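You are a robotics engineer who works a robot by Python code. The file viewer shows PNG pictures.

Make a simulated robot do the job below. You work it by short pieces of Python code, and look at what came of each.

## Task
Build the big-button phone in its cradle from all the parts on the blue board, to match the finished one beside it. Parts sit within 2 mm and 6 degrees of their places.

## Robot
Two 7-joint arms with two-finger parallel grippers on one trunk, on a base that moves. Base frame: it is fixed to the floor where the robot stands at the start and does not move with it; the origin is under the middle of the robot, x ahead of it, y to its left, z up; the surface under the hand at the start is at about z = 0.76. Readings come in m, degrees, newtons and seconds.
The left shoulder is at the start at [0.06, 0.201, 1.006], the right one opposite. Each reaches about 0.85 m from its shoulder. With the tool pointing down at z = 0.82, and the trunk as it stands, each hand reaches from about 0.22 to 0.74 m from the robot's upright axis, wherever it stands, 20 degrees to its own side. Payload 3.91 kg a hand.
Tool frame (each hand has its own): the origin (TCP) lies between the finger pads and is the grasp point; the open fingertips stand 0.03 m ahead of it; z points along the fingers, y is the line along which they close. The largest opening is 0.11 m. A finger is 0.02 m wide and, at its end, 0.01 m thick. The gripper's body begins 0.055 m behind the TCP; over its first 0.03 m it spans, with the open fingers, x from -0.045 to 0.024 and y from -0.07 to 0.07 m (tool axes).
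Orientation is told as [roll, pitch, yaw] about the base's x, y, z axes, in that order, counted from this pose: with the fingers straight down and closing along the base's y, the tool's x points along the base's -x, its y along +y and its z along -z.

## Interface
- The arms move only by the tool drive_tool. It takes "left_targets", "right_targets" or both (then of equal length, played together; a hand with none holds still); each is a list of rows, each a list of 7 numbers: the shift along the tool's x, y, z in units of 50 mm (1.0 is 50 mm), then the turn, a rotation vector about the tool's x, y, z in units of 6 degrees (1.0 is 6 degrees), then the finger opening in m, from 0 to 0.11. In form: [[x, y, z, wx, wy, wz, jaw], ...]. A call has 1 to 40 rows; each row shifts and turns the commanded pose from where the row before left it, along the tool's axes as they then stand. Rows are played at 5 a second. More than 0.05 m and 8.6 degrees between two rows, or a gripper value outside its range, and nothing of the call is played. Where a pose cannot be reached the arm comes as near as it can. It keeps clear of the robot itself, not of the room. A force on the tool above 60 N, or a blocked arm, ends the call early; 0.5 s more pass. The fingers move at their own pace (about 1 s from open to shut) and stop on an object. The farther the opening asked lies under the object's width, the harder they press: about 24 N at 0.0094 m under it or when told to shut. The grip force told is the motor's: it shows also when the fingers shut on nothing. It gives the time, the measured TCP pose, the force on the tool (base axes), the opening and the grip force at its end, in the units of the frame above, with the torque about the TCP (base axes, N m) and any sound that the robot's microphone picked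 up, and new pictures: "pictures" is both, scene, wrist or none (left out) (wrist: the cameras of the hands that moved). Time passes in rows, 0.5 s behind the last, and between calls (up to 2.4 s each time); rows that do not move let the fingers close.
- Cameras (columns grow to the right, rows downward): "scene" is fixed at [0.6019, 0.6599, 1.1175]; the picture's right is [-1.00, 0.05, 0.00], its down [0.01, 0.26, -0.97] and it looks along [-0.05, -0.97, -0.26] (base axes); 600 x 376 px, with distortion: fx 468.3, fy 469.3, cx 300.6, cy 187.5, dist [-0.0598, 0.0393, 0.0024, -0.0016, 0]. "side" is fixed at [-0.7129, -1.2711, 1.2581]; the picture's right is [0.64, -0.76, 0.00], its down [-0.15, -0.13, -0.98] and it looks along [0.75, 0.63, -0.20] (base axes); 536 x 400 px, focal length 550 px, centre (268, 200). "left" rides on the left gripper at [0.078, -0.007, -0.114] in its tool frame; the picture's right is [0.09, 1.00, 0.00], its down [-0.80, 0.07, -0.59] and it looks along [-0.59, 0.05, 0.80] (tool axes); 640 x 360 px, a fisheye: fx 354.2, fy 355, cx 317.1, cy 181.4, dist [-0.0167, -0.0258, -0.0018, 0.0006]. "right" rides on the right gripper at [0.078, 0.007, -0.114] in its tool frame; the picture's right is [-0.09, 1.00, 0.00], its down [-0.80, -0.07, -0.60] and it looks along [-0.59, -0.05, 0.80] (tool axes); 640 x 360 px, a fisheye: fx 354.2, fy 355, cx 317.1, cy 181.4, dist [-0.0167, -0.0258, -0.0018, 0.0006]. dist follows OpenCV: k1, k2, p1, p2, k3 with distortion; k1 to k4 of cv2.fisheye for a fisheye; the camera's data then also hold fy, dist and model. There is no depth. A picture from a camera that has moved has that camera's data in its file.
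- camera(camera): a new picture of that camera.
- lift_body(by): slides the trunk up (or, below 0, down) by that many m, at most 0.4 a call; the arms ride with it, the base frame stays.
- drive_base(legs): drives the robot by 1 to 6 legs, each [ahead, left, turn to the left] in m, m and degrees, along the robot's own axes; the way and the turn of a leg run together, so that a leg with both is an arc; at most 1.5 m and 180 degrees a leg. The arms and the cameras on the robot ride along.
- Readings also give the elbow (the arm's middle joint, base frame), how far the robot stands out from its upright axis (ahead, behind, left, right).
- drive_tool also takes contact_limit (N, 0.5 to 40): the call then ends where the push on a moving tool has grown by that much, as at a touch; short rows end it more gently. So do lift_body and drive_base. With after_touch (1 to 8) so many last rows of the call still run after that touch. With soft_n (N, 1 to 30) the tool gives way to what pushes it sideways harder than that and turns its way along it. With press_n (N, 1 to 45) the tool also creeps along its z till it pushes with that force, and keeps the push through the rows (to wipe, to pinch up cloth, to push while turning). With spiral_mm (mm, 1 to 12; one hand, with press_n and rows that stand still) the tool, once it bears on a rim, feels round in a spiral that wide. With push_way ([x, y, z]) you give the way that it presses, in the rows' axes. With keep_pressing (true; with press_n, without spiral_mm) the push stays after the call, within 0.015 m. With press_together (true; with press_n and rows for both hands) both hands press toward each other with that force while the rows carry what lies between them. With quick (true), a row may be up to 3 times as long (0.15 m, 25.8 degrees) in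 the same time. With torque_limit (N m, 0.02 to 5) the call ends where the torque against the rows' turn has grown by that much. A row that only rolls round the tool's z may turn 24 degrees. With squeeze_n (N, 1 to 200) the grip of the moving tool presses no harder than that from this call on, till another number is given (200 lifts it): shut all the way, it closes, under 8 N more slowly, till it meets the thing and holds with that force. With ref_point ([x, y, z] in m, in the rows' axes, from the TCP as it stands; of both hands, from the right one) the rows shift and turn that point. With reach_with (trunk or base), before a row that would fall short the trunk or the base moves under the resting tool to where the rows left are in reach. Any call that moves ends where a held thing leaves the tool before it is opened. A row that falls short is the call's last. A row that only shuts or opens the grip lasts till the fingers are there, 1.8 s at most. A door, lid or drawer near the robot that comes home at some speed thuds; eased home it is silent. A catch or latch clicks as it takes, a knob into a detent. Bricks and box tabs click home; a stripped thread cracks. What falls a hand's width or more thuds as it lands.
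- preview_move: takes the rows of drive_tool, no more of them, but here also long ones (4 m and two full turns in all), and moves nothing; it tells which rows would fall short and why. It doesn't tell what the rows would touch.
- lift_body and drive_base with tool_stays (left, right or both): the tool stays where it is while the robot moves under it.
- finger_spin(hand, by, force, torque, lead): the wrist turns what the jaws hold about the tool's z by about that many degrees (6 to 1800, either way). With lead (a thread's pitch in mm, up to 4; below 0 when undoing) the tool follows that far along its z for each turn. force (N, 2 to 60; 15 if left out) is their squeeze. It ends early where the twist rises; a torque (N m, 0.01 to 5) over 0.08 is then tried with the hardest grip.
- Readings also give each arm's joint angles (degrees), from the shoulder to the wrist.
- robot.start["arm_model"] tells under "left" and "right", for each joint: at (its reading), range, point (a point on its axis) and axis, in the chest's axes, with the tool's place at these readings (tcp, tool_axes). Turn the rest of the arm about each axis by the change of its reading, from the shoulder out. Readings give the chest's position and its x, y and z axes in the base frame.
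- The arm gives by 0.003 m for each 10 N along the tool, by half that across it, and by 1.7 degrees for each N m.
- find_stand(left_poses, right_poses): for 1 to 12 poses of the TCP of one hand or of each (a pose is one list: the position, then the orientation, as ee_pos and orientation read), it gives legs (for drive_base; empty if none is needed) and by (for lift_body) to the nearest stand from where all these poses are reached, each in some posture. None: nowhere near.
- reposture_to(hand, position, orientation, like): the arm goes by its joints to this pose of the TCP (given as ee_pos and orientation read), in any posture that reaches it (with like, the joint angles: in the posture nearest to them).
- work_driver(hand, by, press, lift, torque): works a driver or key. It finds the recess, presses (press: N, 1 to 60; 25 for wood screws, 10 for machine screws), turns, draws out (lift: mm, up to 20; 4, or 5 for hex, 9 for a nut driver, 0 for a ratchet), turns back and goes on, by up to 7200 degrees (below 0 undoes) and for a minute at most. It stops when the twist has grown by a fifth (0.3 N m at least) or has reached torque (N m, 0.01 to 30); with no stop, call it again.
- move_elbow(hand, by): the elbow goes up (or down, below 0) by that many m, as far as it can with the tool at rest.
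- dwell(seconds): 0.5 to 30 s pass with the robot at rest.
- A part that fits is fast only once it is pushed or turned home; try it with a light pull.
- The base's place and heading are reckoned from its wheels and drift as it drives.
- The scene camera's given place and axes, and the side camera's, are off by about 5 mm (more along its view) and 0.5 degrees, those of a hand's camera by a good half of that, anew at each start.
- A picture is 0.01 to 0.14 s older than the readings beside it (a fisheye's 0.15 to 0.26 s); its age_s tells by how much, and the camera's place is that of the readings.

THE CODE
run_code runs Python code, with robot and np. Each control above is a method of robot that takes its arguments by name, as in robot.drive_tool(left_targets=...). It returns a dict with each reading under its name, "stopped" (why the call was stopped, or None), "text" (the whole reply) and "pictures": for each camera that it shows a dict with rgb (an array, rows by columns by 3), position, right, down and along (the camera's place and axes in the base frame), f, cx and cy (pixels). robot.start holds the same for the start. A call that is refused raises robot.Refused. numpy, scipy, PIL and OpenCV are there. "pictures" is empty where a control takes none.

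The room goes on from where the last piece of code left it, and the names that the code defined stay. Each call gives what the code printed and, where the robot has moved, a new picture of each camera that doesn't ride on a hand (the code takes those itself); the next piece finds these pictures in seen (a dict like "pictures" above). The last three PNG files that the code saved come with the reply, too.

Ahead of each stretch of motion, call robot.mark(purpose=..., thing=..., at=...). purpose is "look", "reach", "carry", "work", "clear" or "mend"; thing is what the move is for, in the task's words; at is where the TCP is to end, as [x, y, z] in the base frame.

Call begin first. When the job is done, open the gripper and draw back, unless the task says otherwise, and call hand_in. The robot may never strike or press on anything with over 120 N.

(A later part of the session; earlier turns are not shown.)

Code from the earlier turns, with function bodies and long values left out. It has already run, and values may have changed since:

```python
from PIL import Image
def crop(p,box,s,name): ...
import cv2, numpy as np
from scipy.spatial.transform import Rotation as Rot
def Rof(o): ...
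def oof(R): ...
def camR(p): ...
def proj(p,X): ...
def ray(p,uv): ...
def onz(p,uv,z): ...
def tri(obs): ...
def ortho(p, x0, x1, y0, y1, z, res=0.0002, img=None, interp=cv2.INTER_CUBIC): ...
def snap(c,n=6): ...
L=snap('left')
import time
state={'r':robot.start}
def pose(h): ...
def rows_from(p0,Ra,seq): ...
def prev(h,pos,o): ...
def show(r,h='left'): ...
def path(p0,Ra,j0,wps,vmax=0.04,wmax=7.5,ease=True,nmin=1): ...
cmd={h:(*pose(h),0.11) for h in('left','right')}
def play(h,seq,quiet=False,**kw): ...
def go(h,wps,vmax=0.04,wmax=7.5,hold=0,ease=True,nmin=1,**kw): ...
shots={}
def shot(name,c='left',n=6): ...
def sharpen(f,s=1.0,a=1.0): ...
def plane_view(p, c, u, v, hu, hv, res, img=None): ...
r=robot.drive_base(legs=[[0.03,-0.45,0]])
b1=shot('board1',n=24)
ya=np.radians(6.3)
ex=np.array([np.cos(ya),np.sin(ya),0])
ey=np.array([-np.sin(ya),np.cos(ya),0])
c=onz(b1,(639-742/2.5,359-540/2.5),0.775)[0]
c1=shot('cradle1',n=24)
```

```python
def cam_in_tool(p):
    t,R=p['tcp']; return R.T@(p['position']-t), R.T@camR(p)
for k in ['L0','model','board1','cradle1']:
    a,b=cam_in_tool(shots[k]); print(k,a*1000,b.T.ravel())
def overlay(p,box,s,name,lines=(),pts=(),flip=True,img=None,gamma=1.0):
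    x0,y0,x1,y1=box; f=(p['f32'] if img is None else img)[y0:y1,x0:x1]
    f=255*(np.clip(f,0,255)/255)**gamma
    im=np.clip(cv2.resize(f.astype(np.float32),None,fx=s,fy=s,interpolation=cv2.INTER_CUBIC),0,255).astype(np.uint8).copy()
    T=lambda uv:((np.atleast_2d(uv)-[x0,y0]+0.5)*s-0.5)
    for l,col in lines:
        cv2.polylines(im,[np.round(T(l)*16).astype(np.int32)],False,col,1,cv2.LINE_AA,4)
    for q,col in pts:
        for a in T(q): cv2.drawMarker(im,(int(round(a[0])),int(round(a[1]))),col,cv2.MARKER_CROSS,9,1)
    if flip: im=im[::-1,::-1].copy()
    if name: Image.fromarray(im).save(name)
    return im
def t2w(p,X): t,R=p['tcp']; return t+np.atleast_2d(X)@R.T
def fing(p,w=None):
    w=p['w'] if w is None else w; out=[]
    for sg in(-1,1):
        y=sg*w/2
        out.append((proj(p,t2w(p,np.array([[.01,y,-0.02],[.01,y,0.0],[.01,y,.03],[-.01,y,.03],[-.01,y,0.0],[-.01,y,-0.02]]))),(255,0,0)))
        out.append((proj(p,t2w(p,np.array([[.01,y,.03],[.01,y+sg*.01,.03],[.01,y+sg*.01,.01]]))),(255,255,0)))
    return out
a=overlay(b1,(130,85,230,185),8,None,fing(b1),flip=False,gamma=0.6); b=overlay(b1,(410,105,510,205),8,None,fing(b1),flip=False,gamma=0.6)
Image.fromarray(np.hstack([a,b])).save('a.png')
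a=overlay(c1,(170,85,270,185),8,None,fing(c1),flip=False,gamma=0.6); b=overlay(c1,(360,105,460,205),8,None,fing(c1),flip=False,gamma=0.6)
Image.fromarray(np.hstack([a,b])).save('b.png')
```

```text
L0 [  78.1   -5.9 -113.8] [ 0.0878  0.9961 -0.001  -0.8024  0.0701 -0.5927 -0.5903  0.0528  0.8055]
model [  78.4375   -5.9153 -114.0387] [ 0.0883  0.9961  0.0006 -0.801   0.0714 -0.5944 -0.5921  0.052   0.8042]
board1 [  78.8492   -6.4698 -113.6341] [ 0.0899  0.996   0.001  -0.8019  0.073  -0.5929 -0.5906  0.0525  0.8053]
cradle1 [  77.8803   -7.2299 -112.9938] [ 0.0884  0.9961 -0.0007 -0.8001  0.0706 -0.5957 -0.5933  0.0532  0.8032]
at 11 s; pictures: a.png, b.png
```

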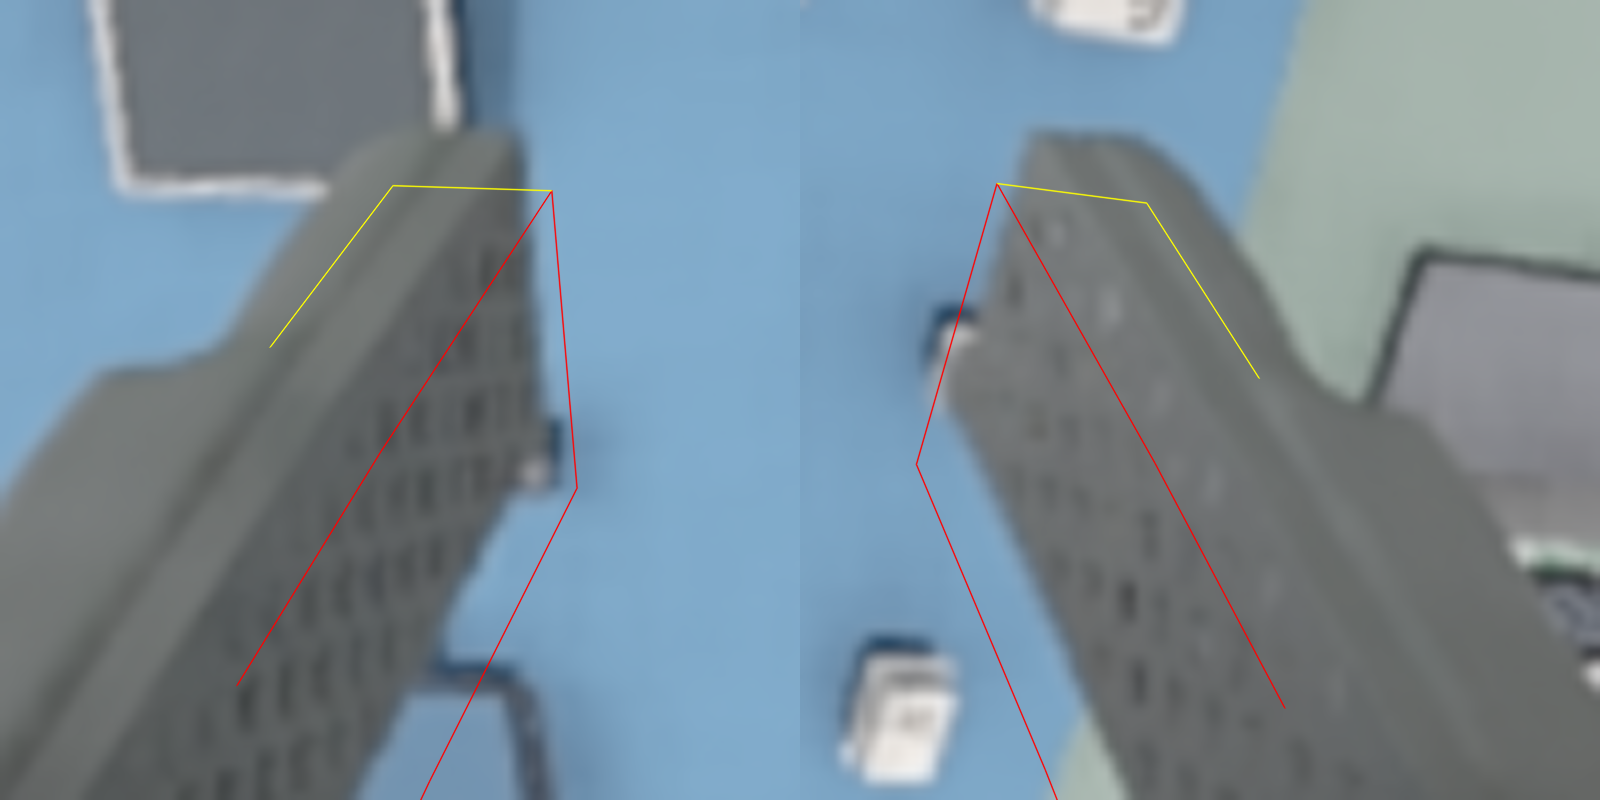

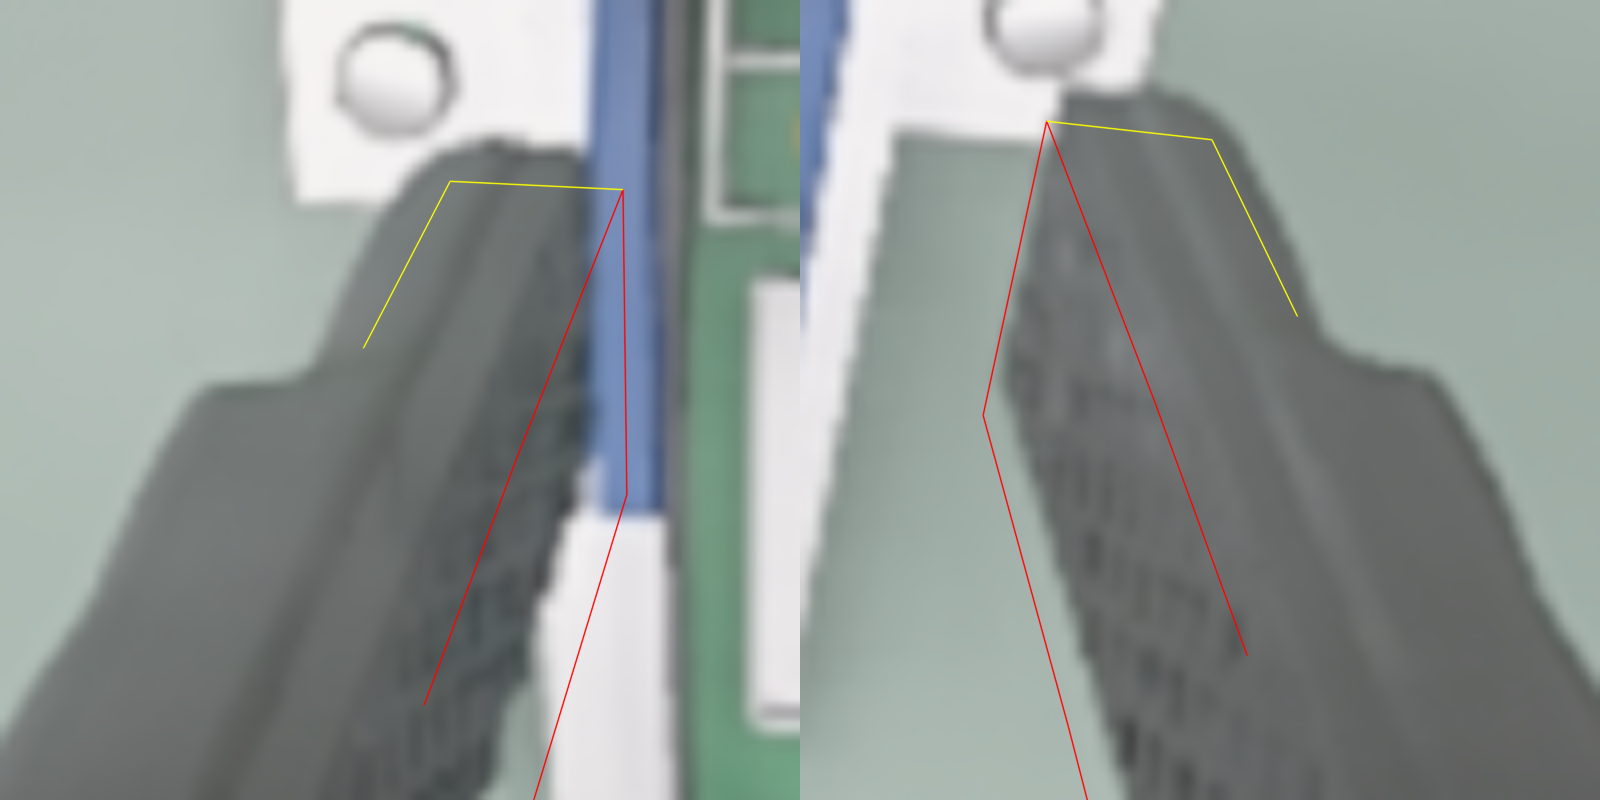

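```python
from scipy.optimize import least_squares
from scipy.ndimage import map_coordinates
Mt=np.array([0.0782,-0.0066,-0.1136]); MR=Rot.from_matrix(np.array([cam_in_tool(shots[k])[1] for k in ['L0','model','board1','cradle1']])).mean().as_matrix()
K0={k:L[k] for k in('f','fy','cx','cy','dist','model')}
def mk(pos,R): return dict(K0,position=np.array(pos),right=R[:,0],down=R[:,1],along=R[:,2])
def toolcam(he): return mk(Mt+he[:3]*1e-3, Rot.from_rotvec(he[3:6],degrees=True).as_matrix()@MR)   # true camera in the tool frame
def tool_of(p):
    Rt=camR(p)@MR.T; return p['position']-Rt@Mt, Rt
def cam(p,he):
    t,Rt=tool_of(p); c=toolcam(he); q=dict(p); q.update(mk(t+Rt@c['position'],Rt@camR(c))); q['tcp']=(t,Rt); return q
def edge_pts(img,a,b,n=12,half=3.0,sign=0,step=0.1):
    a=np.array(a,float);b=np.array(b,float); d=(b-a)/np.linalg.norm(b-a); nr=np.array([-d[1],d[0]]); out=[]
    s=np.arange(-half,half+1e-9,step)
    for t in np.linspace(0,1,n):
        c=a+(b-a)*t; P=c+s[:,None]*nr
        if img.ndim==3: v=np.stack([map_coordinates(img[...,k],[P[:,1],P[:,0]],order=3,prefilter=False) for k in range(3)],1); g=np.linalg.norm(np.gradient(v,axis=0),axis=1)
        else:
            v=map_coordinates(img,[P[:,1],P[:,0]],order=3,prefilter=False); g=np.gradient(v); g=np.abs(g) if sign==0 else np.maximum(g*sign,0)
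        i=np.argmax(g); w=np.maximum(g-0.5*g[i],0)*(np.abs(s-s[i])<1.6); out.append(c+nr*(w@s)/max(w.sum(),1e-9))
    return np.array(out)
def px(x,y,box): return (box[0]+(x%800+.5)/8-.5, box[1]+(y+.5)/8-.5)
B1,B2,B3,B4=(130,85),(410,105),(170,85),(360,105)
fe=[]  # (w, side, kind, pts)
for nm in ['L0','model','board1']:
    p=shots[nm]; w=0.1103
    fe+=[(w,-1,'in',edge_pts(p['f32'],px(526,170,B1),px(545,385,B1))),(w,1,'in',edge_pts(p['f32'],px(1022,160,B2),px(975,310,B2))),
         (w,-1,'tip',edge_pts(p['f32'],px(465,130,B1),px(500,130,B1),4)),(w,1,'tip',edge_pts(p['f32'],px(1050,131,B2),px(1085,134,B2),4)),
         (w,-1,'far',edge_pts(p['f32'],px(510,510,B1),px(450,630,B1))),(w,1,'far',edge_pts(p['f32'],px(965,440,B2),px(1040,610,B2)))]
p=c1;w=0.0648
fe+=[(w,-1,'in',edge_pts(p['f32'],px(590,190,B3),px(597,400,B3),half=2)),(w,1,'in',edge_pts(p['f32'],px(1050,160,B4),px(1012,340,B4))),
     (w,-1,'tip',edge_pts(p['f32'],px(535,147,B3),px(565,148,B3),4)),(w,1,'tip',edge_pts(p['f32'],px(1080,90,B4),px(1120,92,B4),4)),
     (w,-1,'far',edge_pts(p['f32'],px(580,480,B3),px(545,590,B3),half=2)),(w,1,'far',edge_pts(p['f32'],px(1015,420,B4),px(1070,600,B4)))]
def line_res(c,A,B,pts):
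    d=ray(c,pts); nrm=np.cross(A-c['position'],B-c['position']); nrm/=np.linalg.norm(nrm); return d@nrm*354
def fres(he,hw,d0):
    c=toolcam(he); out=[]
    for w,sg,kind,pts in fe:
        y=sg*(w/2+d0*1e-3); h=hw*1e-3
        A,B={'in':([h,y,.03],[-h,y,.03]),'tip':([h,y,.03],[h,y+.01,.03]),'far':([-h,y,.03],[-h,y,0])}[kind]
        out.append(line_res(c,np.array(A),np.array(B),pts))
    return out
f=lambda x:np.concatenate(fres(x[:6],x[6],x[7])+[x[:3]/3*0.3*3,x[3:6]/0.3*0.3*3])
s=least_squares(f,np.array([0,0,0,0,0,0,9,0.]),loss='soft_l1',f_scale=0.4); print(s.x)
for e,r_ in zip(fe,fres(s.x[:6],s.x[6],s.x[7])): print(e[:3],r_.mean().round(2),r_.std().round(2))
he=s.x[:6].copy(); HW,D0=s.x[6:]
```

```text
[-3.5449 -0.3778  0.631  -0.1846  0.0023 -0.0529  9.773   1.0234]
(0.1103, -1, 'in') 0.06 0.14
(0.1103, 1, 'in') 0.03 0.11
(0.1103, -1, 'tip') -0.07 0.11
(0.1103, 1, 'tip') -0.05 0.14
(0.1103, -1, 'far') -0.0 0.15
(0.1103, 1, 'far') 0.23 1.05
(0.1103, -1, 'in') -0.03 0.16
(0.1103, 1, 'in') -0.03 0.11
(0.1103, -1, 'tip') -1.49 0.27
(0.1103, 1, 'tip') -0.01 0.13
(0.1103, -1, 'far') -0.1 0.1
(0.1103, 1, 'far') 0.0 0.1
(0.1103, -1, 'in') 0.08 0.14
(0.1103, 1, 'in') 0.18 0.84
(0.1103, -1, 'tip') 0.09 0.27
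(0.1103, 1, 'tip') -0.03 0.11
(0.1103, -1, 'far') -0.1 0.13
(0.1103, 1, 'far') -0.03 0.04
(0.0648, -1, 'in') -0.08 0.2
(0.0648, 1, 'in') 0.13 0.19
(0.0648, -1, 'tip') 0.19 0.08
(0.0648, 1, 'tip') 0.48 0.12
(0.0648, -1, 'far') 0.21 0.29
(0.0648, 1, 'far') -0.01 0.13
at 11 s; pictures: none, as the robot has not moved
```

```python
def blob(f,uv,r=7):
    u,v=uv
    for it in range(3):
        x0,y0=int(round(u))-r,int(round(v))-r; w=f[y0:y0+2*r+1,x0:x0+2*r+1]
        if w.shape[:2]!=(2*r+1,2*r+1) or x0<0 or y0<0: return None
        Y,X=np.mgrid[y0:y0+2*r+1,x0:x0+2*r+1]; rr=np.hypot(X-u,Y-v)
        g=w[...,0]-w[...,2]  # red minus blue
        hi=np.median(g[rr<2.2]); lo=np.median(g[(rr>r-1)&(rr<r+1)])
        if hi-lo<25: return None
        a=np.clip(((g-lo)/(hi-lo)-0.25)/0.5,0,1)*(rr<r); u,v=(a*X).sum()/a.sum(),(a*Y).sum()/a.sum()
    return np.array([u,v,a.sum()])
C1=cam(c1,he)
def unrect(p,c,u,v,hu,hv,res,x,y): return proj(p,np.array(c)+(x*res-hu)*u+(hv-y*res)*v)[0]
dom={}
for i in range(5):
    for j in range(3):
        uv=unrect(c1,[0.415,-0.303,0.777],-ey,ex,0.055,0.085,0.00012,315+147.5*j,776+105.3*i); dom[i,j]=blob(c1['f32'],uv)
c1['domes']=dom
def fitgrid(C,z):
    P=np.array([onz(C,dom[k][:2],z)[0] for k in dom]); A=np.array([[1,2-i,1-j] for i,j in dom]); co=np.linalg.lstsq(A,P[:,:2],rcond=None)[0]
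    return co,(A@co-P[:,:2])*1000
co,res_=fitgrid(C1,0.777); print(co, np.linalg.norm(co[1:],axis=1)*1000,np.degrees(np.arctan2(co[1:,1],co[1:,0])),res_.std(0))
Bc=cam(b1,he)
a=overlay(b1,(200,0,330,30),10,None,flip=False); b=overlay(c1,(225,180,365,220),10,None,flip=False)
im=np.zeros((720,1400,3),np.uint8); im[:300,:1300]=a; im[320:]=b; Image.fromarray(im).save('a.png')
a=overlay(b1,(25,45,65,85),16,None,flip=False); b=overlay(c1,(35,190,75,230),16,None,flip=False)
Image.fromarray(np.hstack([a,b])).save('b.png')
```

```text
[[ 0.3852 -0.3064]
 [ 0.0125  0.0014]
 [-0.002   0.0176]] [12.6083 17.6717] [ 6.4928 96.5593] [0.0465 0.043 ]
at 11 s; pictures: a.png, b.png
```

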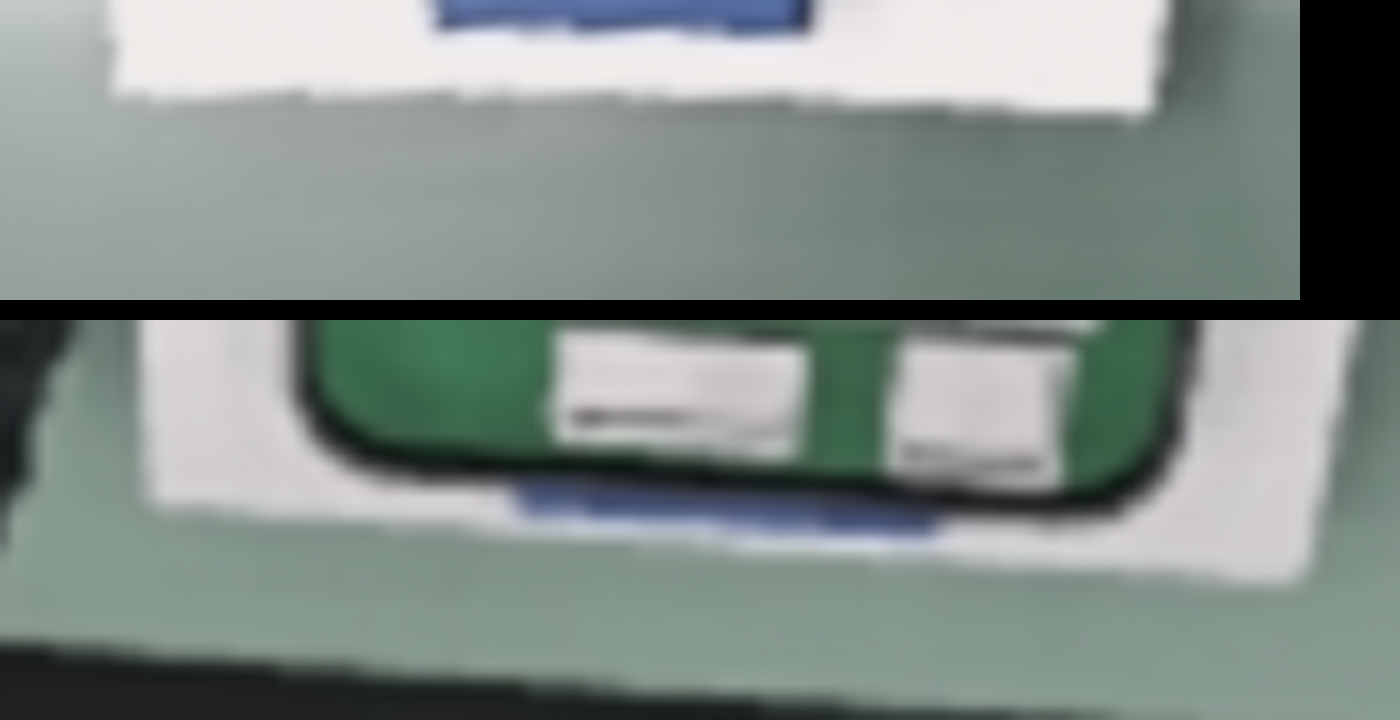

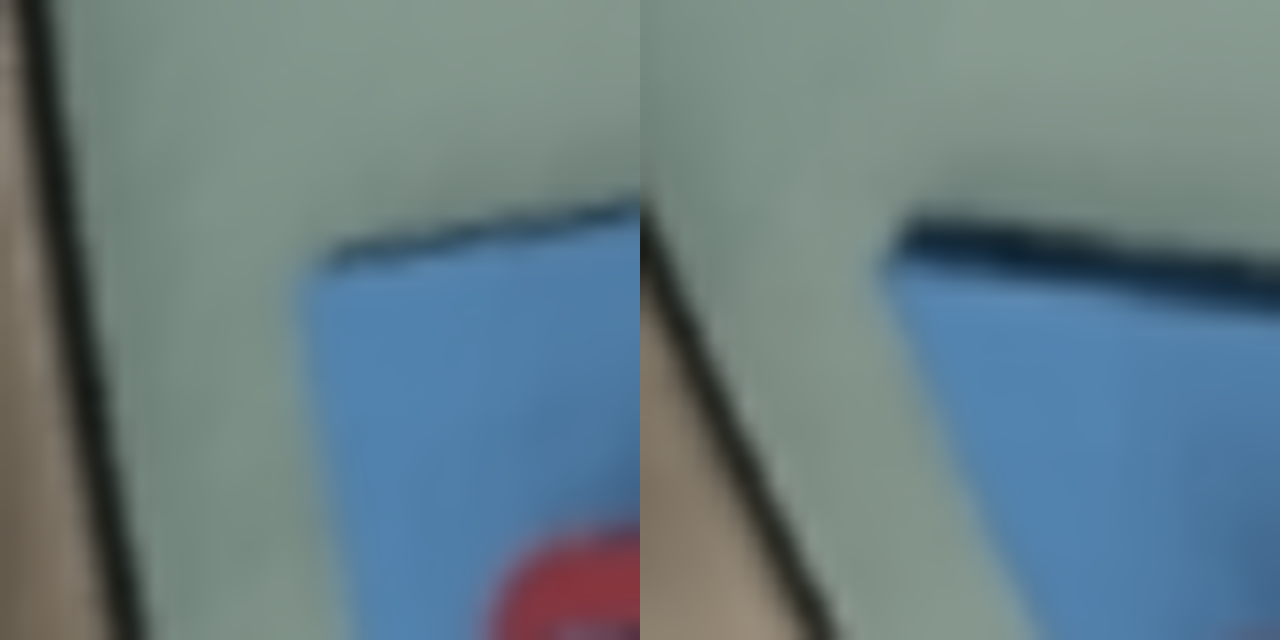

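```python
def pq(x,y,x0,y0,s): return (x0+(x+.5)/s-.5,y0+(y+.5)/s-.5)
print('plate a',tri([(Bc,pq(115,96,200,0,10)),(C1,pq(148,502-320,225,180,10))]))
print('plate b',tri([(Bc,pq(1153,117,200,0,10)),(C1,pq(1302,584-320,225,180,10))]))
print('blue a',tri([(Bc,pq(437,28,200,0,10)),(C1,pq(520,516-320,225,180,10))]))
print('blue b',tri([(Bc,pq(803,36,200,0,10)),(C1,pq(938,538-320,225,180,10))]))
print('board',tri([(Bc,pq(298,278,25,45,16)),(C1,pq(878-640,258,35,190,16))]))
# key 4 in L0 and board1
Image.fromarray(overlay(b1,(225,65,470,210),6.5,None)).save('a.png')
```

```text
plate a (array([ 0.4943, -0.3364,  0.7702]), [array([-0.1,  0. ]), array([ 0.1, -0. ])])
plate b (array([ 0.4843, -0.2529,  0.7712]), [array([-0.1,  0. ]), array([ 0.1, -0. ])])
blue a (array([ 0.485 , -0.3095,  0.7762]), [array([-0.2,  0. ]), array([ 0.3, -0.1])])
blue b (array([ 0.4817, -0.2807,  0.7756]), [array([ 0.1, -0. ]), array([-0.2,  0. ])])
board (array([ 0.5529, -0.5327,  0.7642]), [array([ 0., -0.]), array([-0.,  0.])])
at 11 s; pictures: a.png
```

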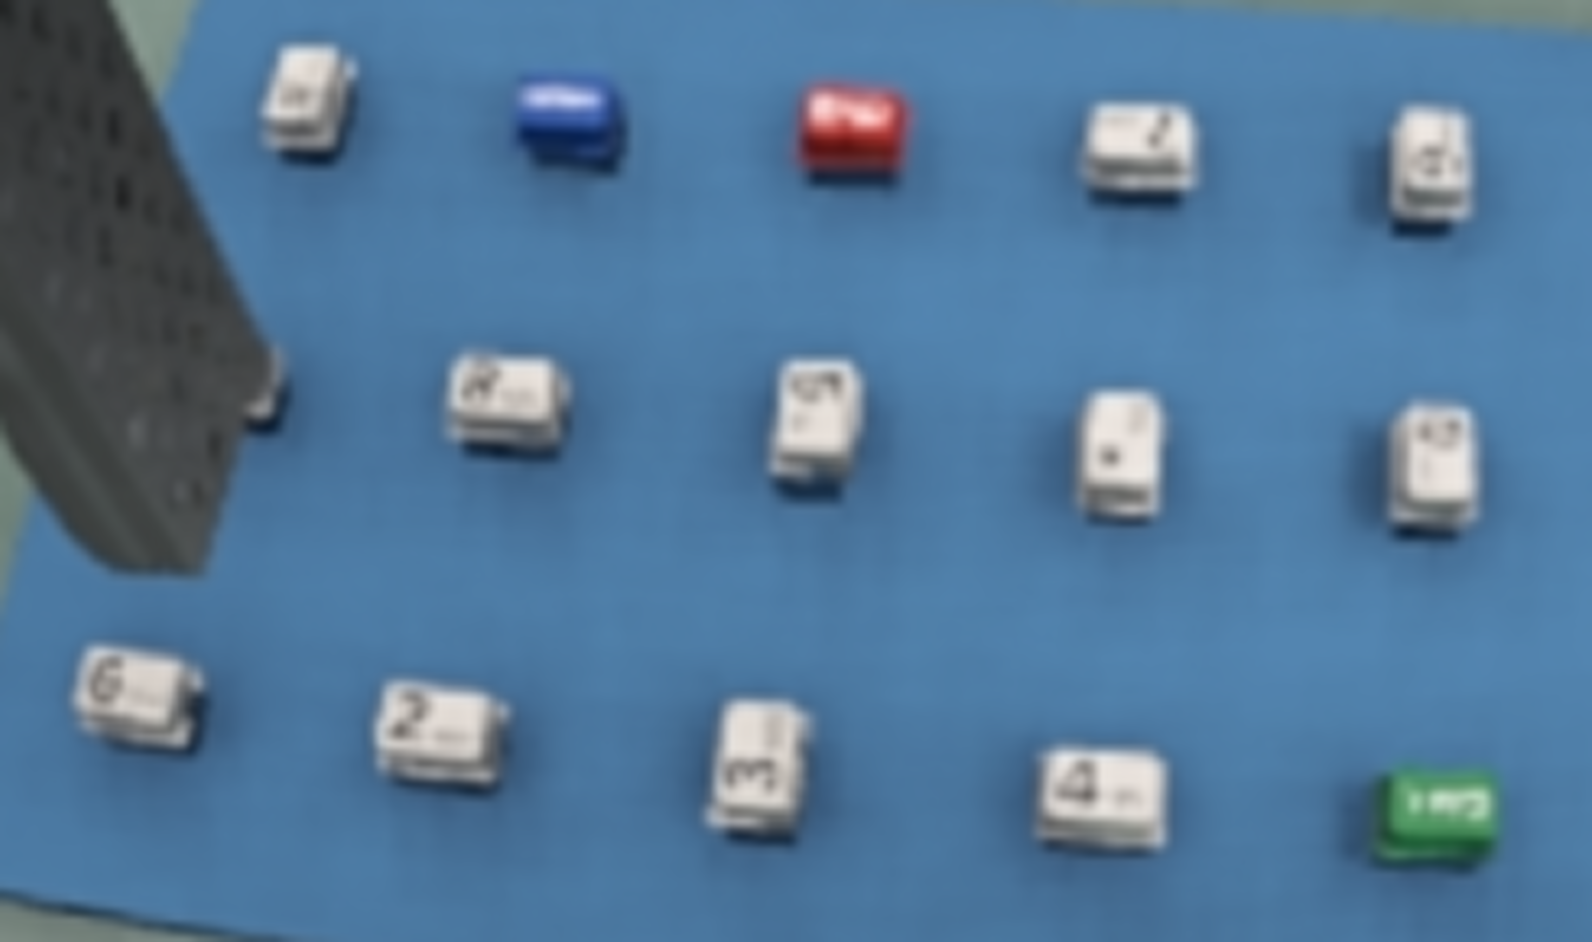

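```python
YAW=6.5
ya=np.radians(YAW); ex=np.array([np.cos(ya),np.sin(ya),0]); ey=np.array([-np.sin(ya),np.cos(ya),0]); ez=np.array([0,0,1.])
def fl(x,y,box=(225,65,470,210),s=6.5): return (box[2]-(x+.5)/s-.5, box[3]-(y+.5)/s-.5)
top_px={'#':(303,80),'MENU':(566,100),'END':(853,110),'7':(1138,130),'9':(1432,148),'8':(502,383),'5':(818,405),'*':(1121,436),'0':(1436,450),'6':(131,682),'2':(436,718),'3':(760,748),'4':(1102,782),'CALL':(1441,802)}
K={k:onz(Bc,fl(*v),0.776)[0] for k,v in top_px.items()}
K['1']=K['8']+ (K['6']-K['2'])
for k in K: print(k,K[k],K[k]@ex,K[k]@ey)
def state_cam(h='left'):
    p=robot.camera(camera=h)['pictures'][h]; return tool_of(p)
tgt=K['4']+ez*(0.03+0.022)
robot.mark(purpose='reach',thing='key 4',at=list(K['4']+ez*0.026))
go('left',[((cmd['left'][0]+tgt)/2+ez*0.012,[0,0,YAW],0.045),(tgt,[0,0,YAW],0.032)],hold=1)
k1=shot('k4a',n=16); t,R=tool_of(k1); print('tool by camera',t,oof(R),(t-tgt)*1000)
Image.fromarray(overlay(k1,(150,20,490,215),4.6,None)).save('a.png')
```

```text
# [ 0.64   -0.1085  0.776 ] 0.6236474474727599 -0.1802585691971137
MENU [ 0.6442 -0.1524  0.776 ] 0.6227711140581188 -0.22438523825975454
END [ 0.6507 -0.197   0.776 ] 0.6242293187299012 -0.26935560646462736
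7 [ 0.6553 -0.2404  0.776 ] 0.6238623519674786 -0.3130574250656044
9 [ 0.6607 -0.2854  0.776 ] 0.624121164003333 -0.3583315313409738
8 [ 0.5933 -0.1584  0.776 ] 0.5715737016438727 -0.22449901855533608
5 [ 0.599  -0.2039  0.776 ] 0.5720899476257595 -0.2703679039216043
* [ 0.6023 -0.2465  0.776 ] 0.5705135754690677 -0.313058350268028
0 [ 0.6081 -0.2905  0.776 ] 0.5712974388543076 -0.35748256556604624
6 [ 0.5359 -0.1205  0.776 ] 0.5188499155048288 -0.18041242606628866
2 [ 0.5416 -0.1648  0.776 ] 0.5194242974541086 -0.22507254906197394
3 [ 0.5471 -0.2083  0.776 ] 0.5199772270337364 -0.2688437838090888
4 [ 0.5511 -0.2526  0.776 ] 0.5189764566412148 -0.31336975182004806
CALL [ 0.5558 -0.2966  0.776 ] 0.5186279764356815 -0.357583226854145
1 [ 0.5877 -0.114   0.776 ] 0.570999319694593 -0.17983889555965077
t 13.1 stop None pos [0.5487, -0.2513, 0.8288] ori [-0.1, 0.0, 6.3] F [0.1, 0.3, 0.1] w 0.0318 g 0.1 q [-8.4, 44.0, -10.2, 90.5, -17.6, 47.6, 19.8]
    ["left joints allow a turn about the tool's z of: [220.0, -210.0]"]
    err mm [-2.4  1.3  0.8] deg [-0.1  -0.01 -0.2 ]
tool by camera [ 0.5487 -0.2503  0.8299] [ 0.0093 -0.0314  6.4092] [-2.3807  2.3189  1.9439]
at 13 s; pictures: scene, side, a.png
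```

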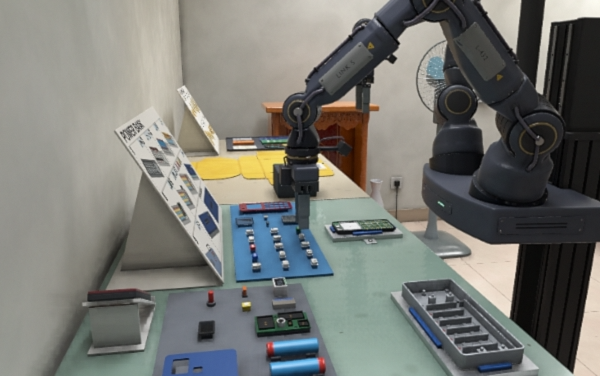

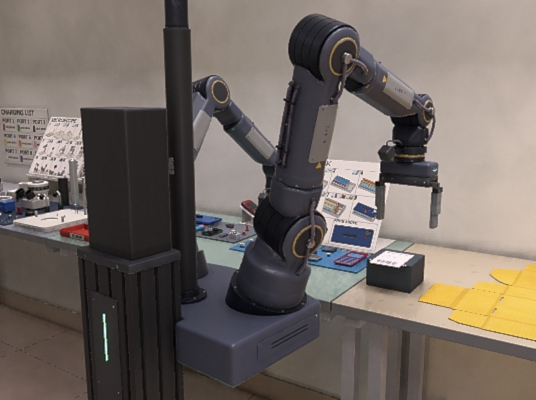

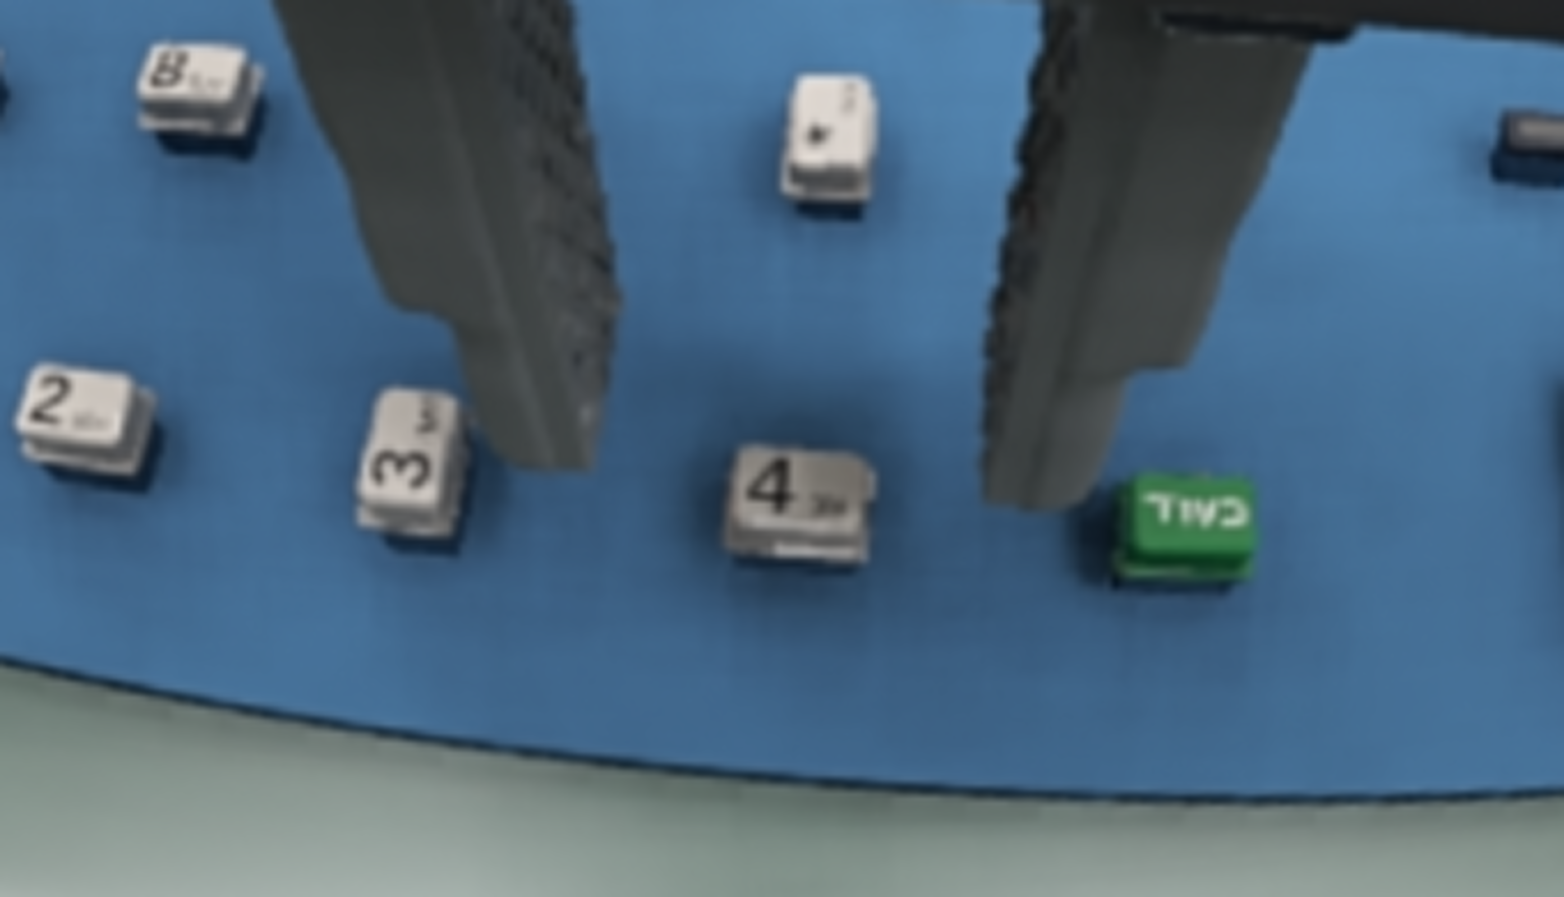

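```python
for k in ['board1','cradle1','k4a']:
    t,R=tool_of(shots[k]); print(k,t,oof(R),'reading',shots[k]['tcp'][0],oof(shots[k]['tcp'][1]))
k1=shot('k4a',n=32); K1=cam(k1,he)
ims=[]
for k in ['2','3','4','CALL','8','*']:
    u,v=proj(K1,K[k])[0]; x0,y0=int(u)-24,int(v)-24
    ims.append(overlay(k1,(x0,y0,x0+48,y0+48),11,None,img=sharpen(k1['f32'],0.9,0.8)))
Image.fromarray(np.vstack([np.hstack(ims[:3]),np.hstack(ims[3:])])).save('a.png')
```

```text
board1 [ 0.5165 -0.2451  0.9417] [-0.1654  0.7654  5.9732] reading [ 0.5173 -0.2451  0.9418] [-0.1  0.7  5.9]
cradle1 [ 0.4004 -0.2985  0.8539] [0.0494 0.176  6.3904] reading [ 0.3998 -0.298   0.8543] [-0.   0.3  6.4]
k4a [ 0.5487 -0.2503  0.8299] [ 0.0093 -0.0314  6.4092] reading [ 0.5487 -0.2513  0.8288] [-0.1  0.   6.3]
at 13 s; pictures: a.png
```

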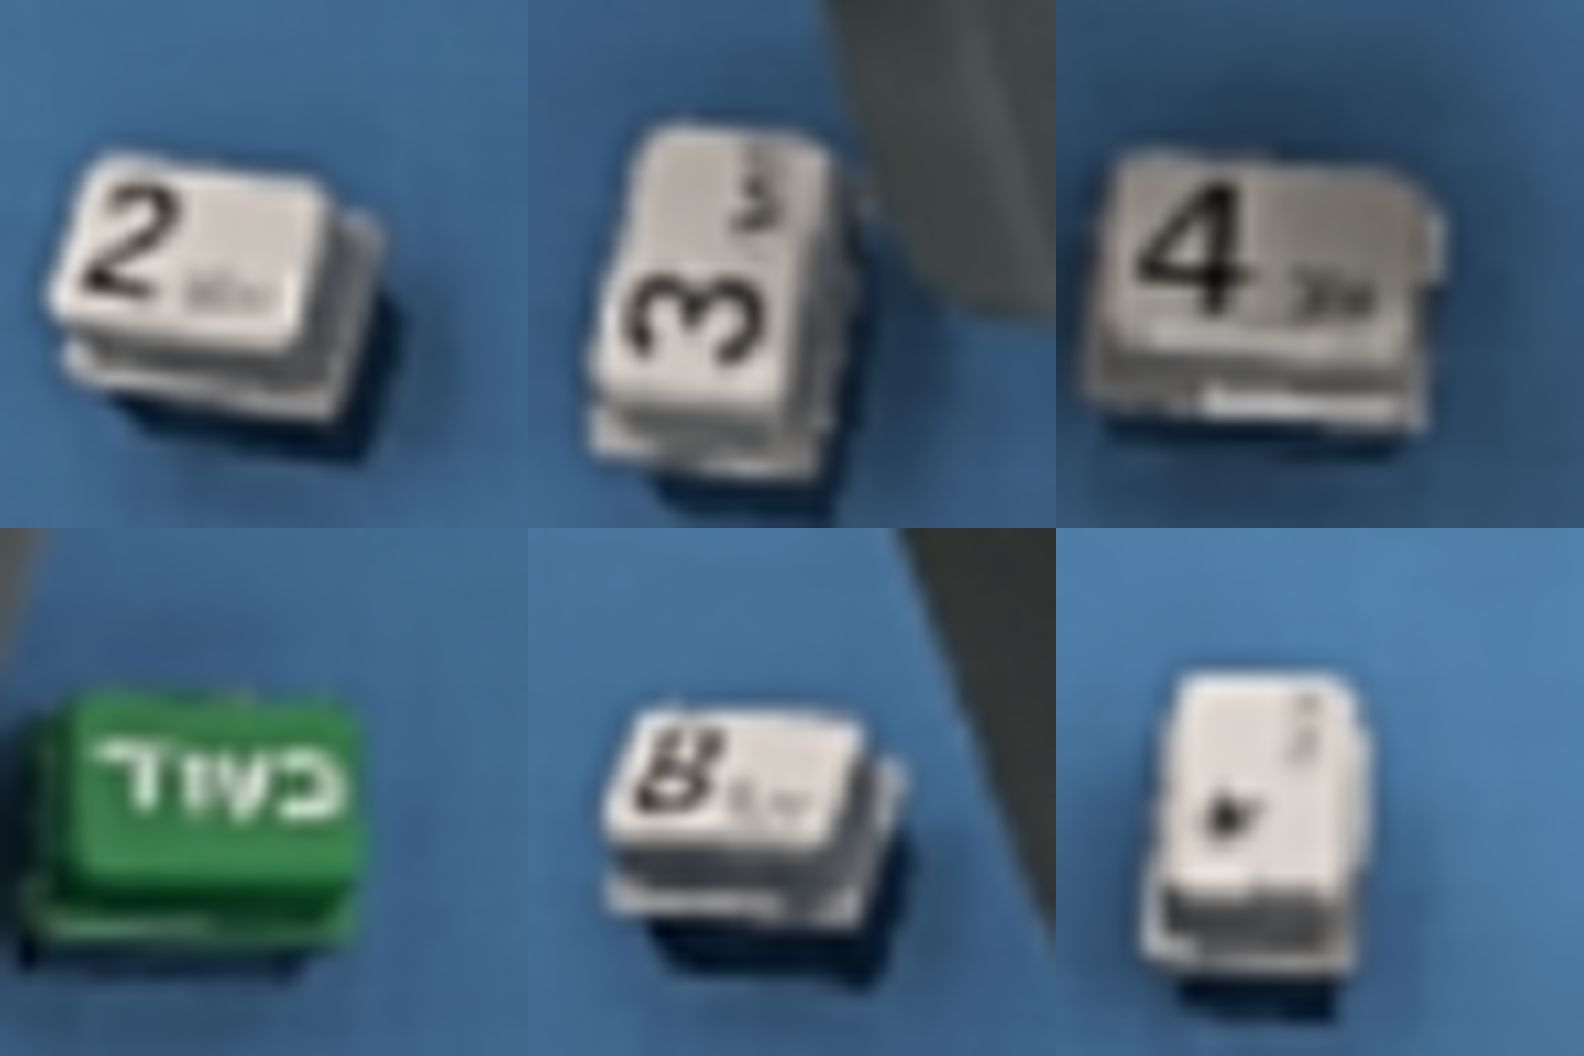

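```python
SS=3
def rrect(l,w,r=0,n=3):
    if r<=1e-6: return np.array([[l/2,w/2],[-l/2,w/2],[-l/2,-w/2],[l/2,-w/2]])
    out=[]
    for k,(sx,sy) in enumerate([(1,1),(-1,1),(-1,-1),(1,-1)]):
        for a in np.linspace(0,np.pi/2,n)+k*np.pi/2: out.append([sx*(l/2-r)+r*np.cos(a),sy*(w/2-r)+r*np.sin(a)])
    return np.array(out)
class Patch:
    def __init__(s,p,uv,hw,hh=None):
        hh=hw if hh is None else hh
        s.x0=max(int(uv[0])-hw,0); s.y0=max(int(uv[1])-hh,0); s.x1=min(int(uv[0])+hw,640); s.y1=min(int(uv[1])+hh,360)
        s.img=p['f32'][s.y0:s.y1,s.x0:s.x1].astype(np.float64); s.h,s.w=s.img.shape[:2]
        s.X=(s.x0+(np.arange(s.w*SS)+.5)/SS-.5).astype(np.float32)[None,:]; s.Y=(s.y0+(np.arange(s.h*SS)+.5)/SS-.5).astype(np.float32)[:,None]
        s.mask=np.ones((s.h,s.w))
    def cov(s,uv,grow=0.):
        uv=np.asarray(uv,np.float32); h=uv[cv2.convexHull(uv,returnPoints=False)[:,0]]
        if len(h)<3: return np.zeros((s.h*SS,s.w*SS),np.float32)
        c=h.mean(0); d=None
        for a,b in zip(h,np.roll(h,-1,0)):
            e=b-a; l=np.hypot(*e)
            if l<1e-4: continue
            nx,ny=e[1]/l,-e[0]/l
            if (c[0]-a[0])*nx+(c[1]-a[1])*ny<0: nx,ny=-nx,-ny
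            q=(s.X-a[0])*nx+(s.Y-a[1])*ny; d=q if d is None else np.minimum(d,q)
        return np.clip((d+grow)*SS+.5,0,1)
    def down(s,a,sig=0.68):
        return cv2.GaussianBlur(cv2.resize(cv2.GaussianBlur(a.astype(np.float32),(0,0),sig*SS*0.9),(s.w,s.h),interpolation=cv2.INTER_AREA),(1,1),0)
    def layers(s,polys):
        rem=np.ones((s.h*SS,s.w*SS),np.float32); out=[]
        for uv in polys[::-1]:
            c=s.cov(uv)*rem; rem=rem-c; out.append(s.down(c))
        return out[::-1],s.down(rem)
    def resid(s,polys,grad=(),ret=False):
        Ls,bg=s.layers(polys); Y,X=np.mgrid[-1:1:s.h*1j,-1:1:s.w*1j]
        B=[bg,bg*X,bg*Y,bg*(X*X+Y*Y)]+Ls
        for i in grad: B+=[Ls[i]*X,Ls[i]*Y]
        A=np.stack([b.ravel() for b in B],1)*s.mask.reshape(-1,1); y=s.img.reshape(-1,3)*s.mask.reshape(-1,1)
        co=np.linalg.solve(A.T@A+1e-3*np.eye(A.shape[1]),A.T@y)
        if ret: return (np.stack([b.ravel() for b in B],1)@co).reshape(s.h,s.w,3)
        return (A@co-y)[s.mask.ravel()>0].ravel()
def prism(C,c,R,out,z0,z1,split=True,top=True):
    """layers: silhouette, one side, top. out: 2-D outline in part axes."""
    lo=c+np.c_[out,np.full(len(out),z0)]@R.T; hi=c+np.c_[out,np.full(len(out),z1)]@R.T
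    ul,uh=proj(C,lo),proj(C,hi); P=[np.vstack([ul,uh])]
    if split:
        v=R.T@(C['position']-c); ax=0 if abs(v[0])>abs(v[1]) else 1
        if 'ax' in C: ax=C['ax']
        m=out[:,ax]*np.sign(v[ax]); sel=m>m.max()-0.0008
        P.append(np.vstack([ul[sel],uh[sel]]))
    if top: P.append(uh)
    return P
def Rz(a): return Rot.from_euler('z',a,degrees=True).as_matrix()
# key axes: x = the label's up, y = its left (long side); origin = top centre
G=dict(cw=9.9,cl=14.8,ch=5.5,fw=11.6,fl=16.6,fh=0.8,pw=9.,pl=13.,ph=5.,r=1.2)
def key_polys(C,c,R,G,ped=True):
    g={k:v*1e-3 for k,v in G.items()}; P=[]; H=g['ch']+g['fh']
    if ped: P+=prism(C,c,R,rrect(g['pw'],g['pl']),-H-g['ph'],-H,split=False,top=False)
    P+=prism(C,c,R,rrect(g['fw'],g['fl']),-H,-g['ch'],split=False)
    P+=prism(C,c,R,rrect(g['cw'],g['cl'],g['r']),-g['ch'],0)
    return P
def finger_polys(C,w,grow=0.0):
    out=[]
    for sg in(-1,1):
        y=w/2+D0*1e-3; h=HW*1e-3
        out.append(proj(C,t2w(C,[[x,sg*yy,z] for x in(-h,h) for yy,z in[(y,.03),(y+.008,.03),(y+.0095,.026),(y+.0095,-.03),(y,-.03)]])))
        out.append(proj(C,t2w(C,[[x,sg*yy,z] for x in(-h,h) for yy,z in[(y,.008),(y+.016,.008),(y+.02,-.03),(y,-.03)]])))
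    return out
def key_patch(C,c,R,G,ring=3.0,ped=True,fingers=True,inner=1.3):
    P=key_polys(C,c,R,G,ped); allp=np.vstack(P); ctr=(allp.min(0)+allp.max(0))/2; hw=(allp.max(0)-allp.min(0))/2+ring+2
    pt=Patch(C,ctr,int(hw[0])+1,int(hw[1])+1)
    m=pt.down(pt.cov(allp,ring),0.1)>0.5
    top=proj(C,c+np.c_[rrect(G['cw']*1e-3-0.002,G['cl']*1e-3-0.002),np.zeros(4)]@R.T)
    lab=pt.down(pt.cov(top,-0.2),0.1)>0.5
    m&=~lab
    if fingers:
        for f_ in finger_polys(C,C['w']): m&=pt.down(pt.cov(f_,2.0),0.1)<0.5
    pt.mask=m*1.0; return pt
ROT={'#':90,'MENU':180,'END':180,'7':180,'9':90,'1':180,'8':0,'5':-90,'*':90,'0':-90,'6':0,'2':0,'3':90,'4':0,'CALL':180}
Bc['w']=0.1103
def fit_key(C,c0,yaw0,G,ped=True,its=2,ring=3.0):
    x=np.array([0,0,0.]); 
    for it in range(its):
        pt=key_patch(C,c0+np.r_[x[:2],0]*1e-3,Rz(yaw0+x[2]),G,ring=ring+(1 if it==0 else 0),ped=ped)
        f=lambda x:pt.resid(key_polys(C,c0+np.r_[x[:2],0]*1e-3,Rz(yaw0+x[2]),G,ped),grad=(-1,))
        s=least_squares(lambda y:f(y-10),x+10,diff_step=[.006,.006,.03],loss='soft_l1',f_scale=10,max_nfev=25); x=s.x-10
    return c0+np.r_[x[:2],0]*1e-3,yaw0+x[2],np.sqrt(np.mean(s.fun**2))
t0=time.time()
for k in ['2','3','4','CALL','8','*','6']:
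    a=fit_key(Bc,K[k],YAW+ROT[k],G); b=fit_key(K1,K[k],YAW+ROT[k],G,its=3)
    X,e=tri([(Bc,proj(Bc,a[0])[0]),(K1,proj(K1,b[0])[0])])
    print(k,a,b,X,e)
print(time.time()-t0)
```

```text
2 (array([ 0.541 , -0.1644,  0.776 ]), np.float64(6.801046284320432), np.float64(11.262275316544821)) (array([ 0.5407, -0.1611,  0.776 ]), np.float64(7.068882821168325), np.float64(12.158271491510785)) [ 0.5366 -0.1683  0.7876] [array([ 0.2, -0.4]), array([-0.3,  0.7])]
3 (array([ 0.5466, -0.2078,  0.776 ]), np.float64(96.84846630159835), np.float64(13.015522872747281)) (array([ 0.5459, -0.2049,  0.776 ]), np.float64(96.71288389952738), np.float64(12.512439559560447)) [ 0.5408 -0.2101  0.7899] [array([ 0.4, -0.8]), array([-0.8,  1.3])]
4 (array([ 0.5508, -0.253 ,  0.776 ]), np.float64(5.496422252060148), np.float64(8.760925057192226)) (array([ 0.5504, -0.2506,  0.776 ]), np.float64(5.572516870504913), np.float64(11.962411398663443)) [ 0.5437 -0.2527  0.7927] [array([ 1. , -0.7]), array([-1.7,  1.2])]
CALL (array([ 0.5558, -0.2967,  0.776 ]), np.float64(187.9086934248306), np.float64(7.768382904701732)) (array([ 0.5557, -0.2952,  0.776 ]), np.float64(186.51326340727763), np.float64(10.272509252620027)) [ 0.5594 -0.2973  0.7676] [array([0.6, 0.4]), array([-0.9, -0.7])]
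8 (array([ 0.5925, -0.1583,  0.776 ]), np.float64(8.969805163085164), np.float64(9.52401657921397)) (array([ 0.5931, -0.155 ,  0.776 ]), np.float64(7.845890250240156), np.float64(11.396250921523237)) [ 0.5868 -0.1616  0.7857] [array([ 0.4, -0.5]), array([-0.6,  0.7])]
* (array([ 0.602 , -0.2467,  0.776 ]), np.float64(97.07737336757029), np.float64(9.340594449122005)) (array([ 0.6019, -0.2442,  0.776 ]), np.float64(97.13855017510582), np.float64(9.919490893708376)) [ 0.5984 -0.2459  0.7814] [array([ 1.3, -0.3]), array([-1.9,  0.5])]
6 (array([ 0.5354, -0.1202,  0.776 ]), np.float64(4.1469993476821045), np.float64(11.381477829932246)) (array([ 0.5344, -0.1211,  0.776 ]), np.float64(4.126453181730151), np.float64(23.135798667239595)) [ 0.5356 -0.1192  0.7738] [array([ 0.1, -0.4]), array([-0.2,  0.6])]
10.652028799057007
at 13 s; pictures: none, as the robot has not moved
```

```python
ZT=0.7815
K1['w']=0.0318
def atz(C,X,z): return onz(C,proj(C,X)[0],z)[0]
obs=[]
for k in ['2','3','4','CALL','8','*']:
    c,yw,e=fit_key(K1,atz(K1,fit_key(K1,K[k],YAW+ROT[k],G,its=3)[0],ZT),YAW+ROT[k],G); obs.append([k,K1,c,yw])
names=['cw','cl','ch','fw','fl','fh','pw','pl','ph']
def fit_geom(obs,G,names,peds=None):
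    for it in range(2):
        pts=[key_patch(C,c,Rz(yw),G,ring=3.0) for k,C,c,yw in obs]; n=len(names)
        def f(x):
            x=x-20; g=dict(G,**{a:G[a]+x[i] for i,a in enumerate(names)})
            return np.concatenate([pt.resid(key_polys(C,c+np.r_[x[n+3*i:n+3*i+2],0]*1e-3,Rz(yw+x[n+3*i+2]),g),grad=(-1,)) for i,((k,C,c,yw),pt) in enumerate(zip(obs,pts))]+[x[:n]*5])
        s=least_squares(f,np.full(n+3*len(obs),20.),diff_step=0.004,loss='soft_l1',f_scale=10,max_nfev=15); x=s.x-20
        G=dict(G,**{a:G[a]+x[i] for i,a in enumerate(names)})
        for i,o in enumerate(obs): o[2]=o[2]+np.r_[x[n+3*i:n+3*i+2],0]*1e-3; o[3]+=x[n+3*i+2]
        print({k:round(float(v),2) for k,v in G.items()},np.sqrt(np.mean(s.fun**2)))
    return G
G=fit_geom(obs,G,names)
def wire(C,c,R,G,ped=True):
    g={k:v*1e-3 for k,v in G.items()}; H=g['ch']+g['fh']; out=[]
    for o,z,col in [(rrect(g['cw'],g['cl'],g['r']),0,(255,0,0)),(rrect(g['fw'],g['fl']),-g['ch'],(255,255,0))]+([(rrect(g['pw'],g['pl']),-H-g['ph'],(0,255,255))] if ped else []):
        o=np.vstack([o,o[:1]]); out.append((proj(C,c+np.c_[o,np.full(len(o),z)]@R.T),col))
    return out
ims=[]
for k,C,c,yw in obs:
    print(k,c,yw); u,v=proj(C,c)[0]; x0,y0=int(u)-24,int(v)-28
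    ims.append(overlay(C,(x0,y0,x0+48,y0+48),11,None,wire(C,c,Rz(yw),G)))
Image.fromarray(np.vstack([np.hstack(ims[:3]),np.hstack(ims[3:])])).save('a.png')
```

```text
{'cw': 9.54, 'cl': 14.64, 'ch': 4.91, 'fw': 10.86, 'fl': 15.16, 'fh': 1.75, 'pw': 9.56, 'pl': 13.38, 'ph': 6.3, 'r': 1.2} 10.487087948720065
{'cw': 9.57, 'cl': 14.66, 'ch': 4.83, 'fw': 11.01, 'fl': 15.37, 'fh': 1.67, 'pw': 9.46, 'pl': 13.42, 'ph': 6.45, 'r': 1.2} 10.131069956372793
2 [ 0.5385 -0.1646  0.7815] 6.979618456012833
3 [ 0.5434 -0.207   0.7815] 96.78360619657673
4 [ 0.5479 -0.2511  0.7815] 5.75269284139412
CALL [ 0.551  -0.2917  0.7815] 185.52276890076405
8 [ 0.5892 -0.1588  0.7815] 7.441819764515078
* [ 0.5979 -0.2449  0.7815] 97.37963234253755
at 13 s; pictures: a.png
```

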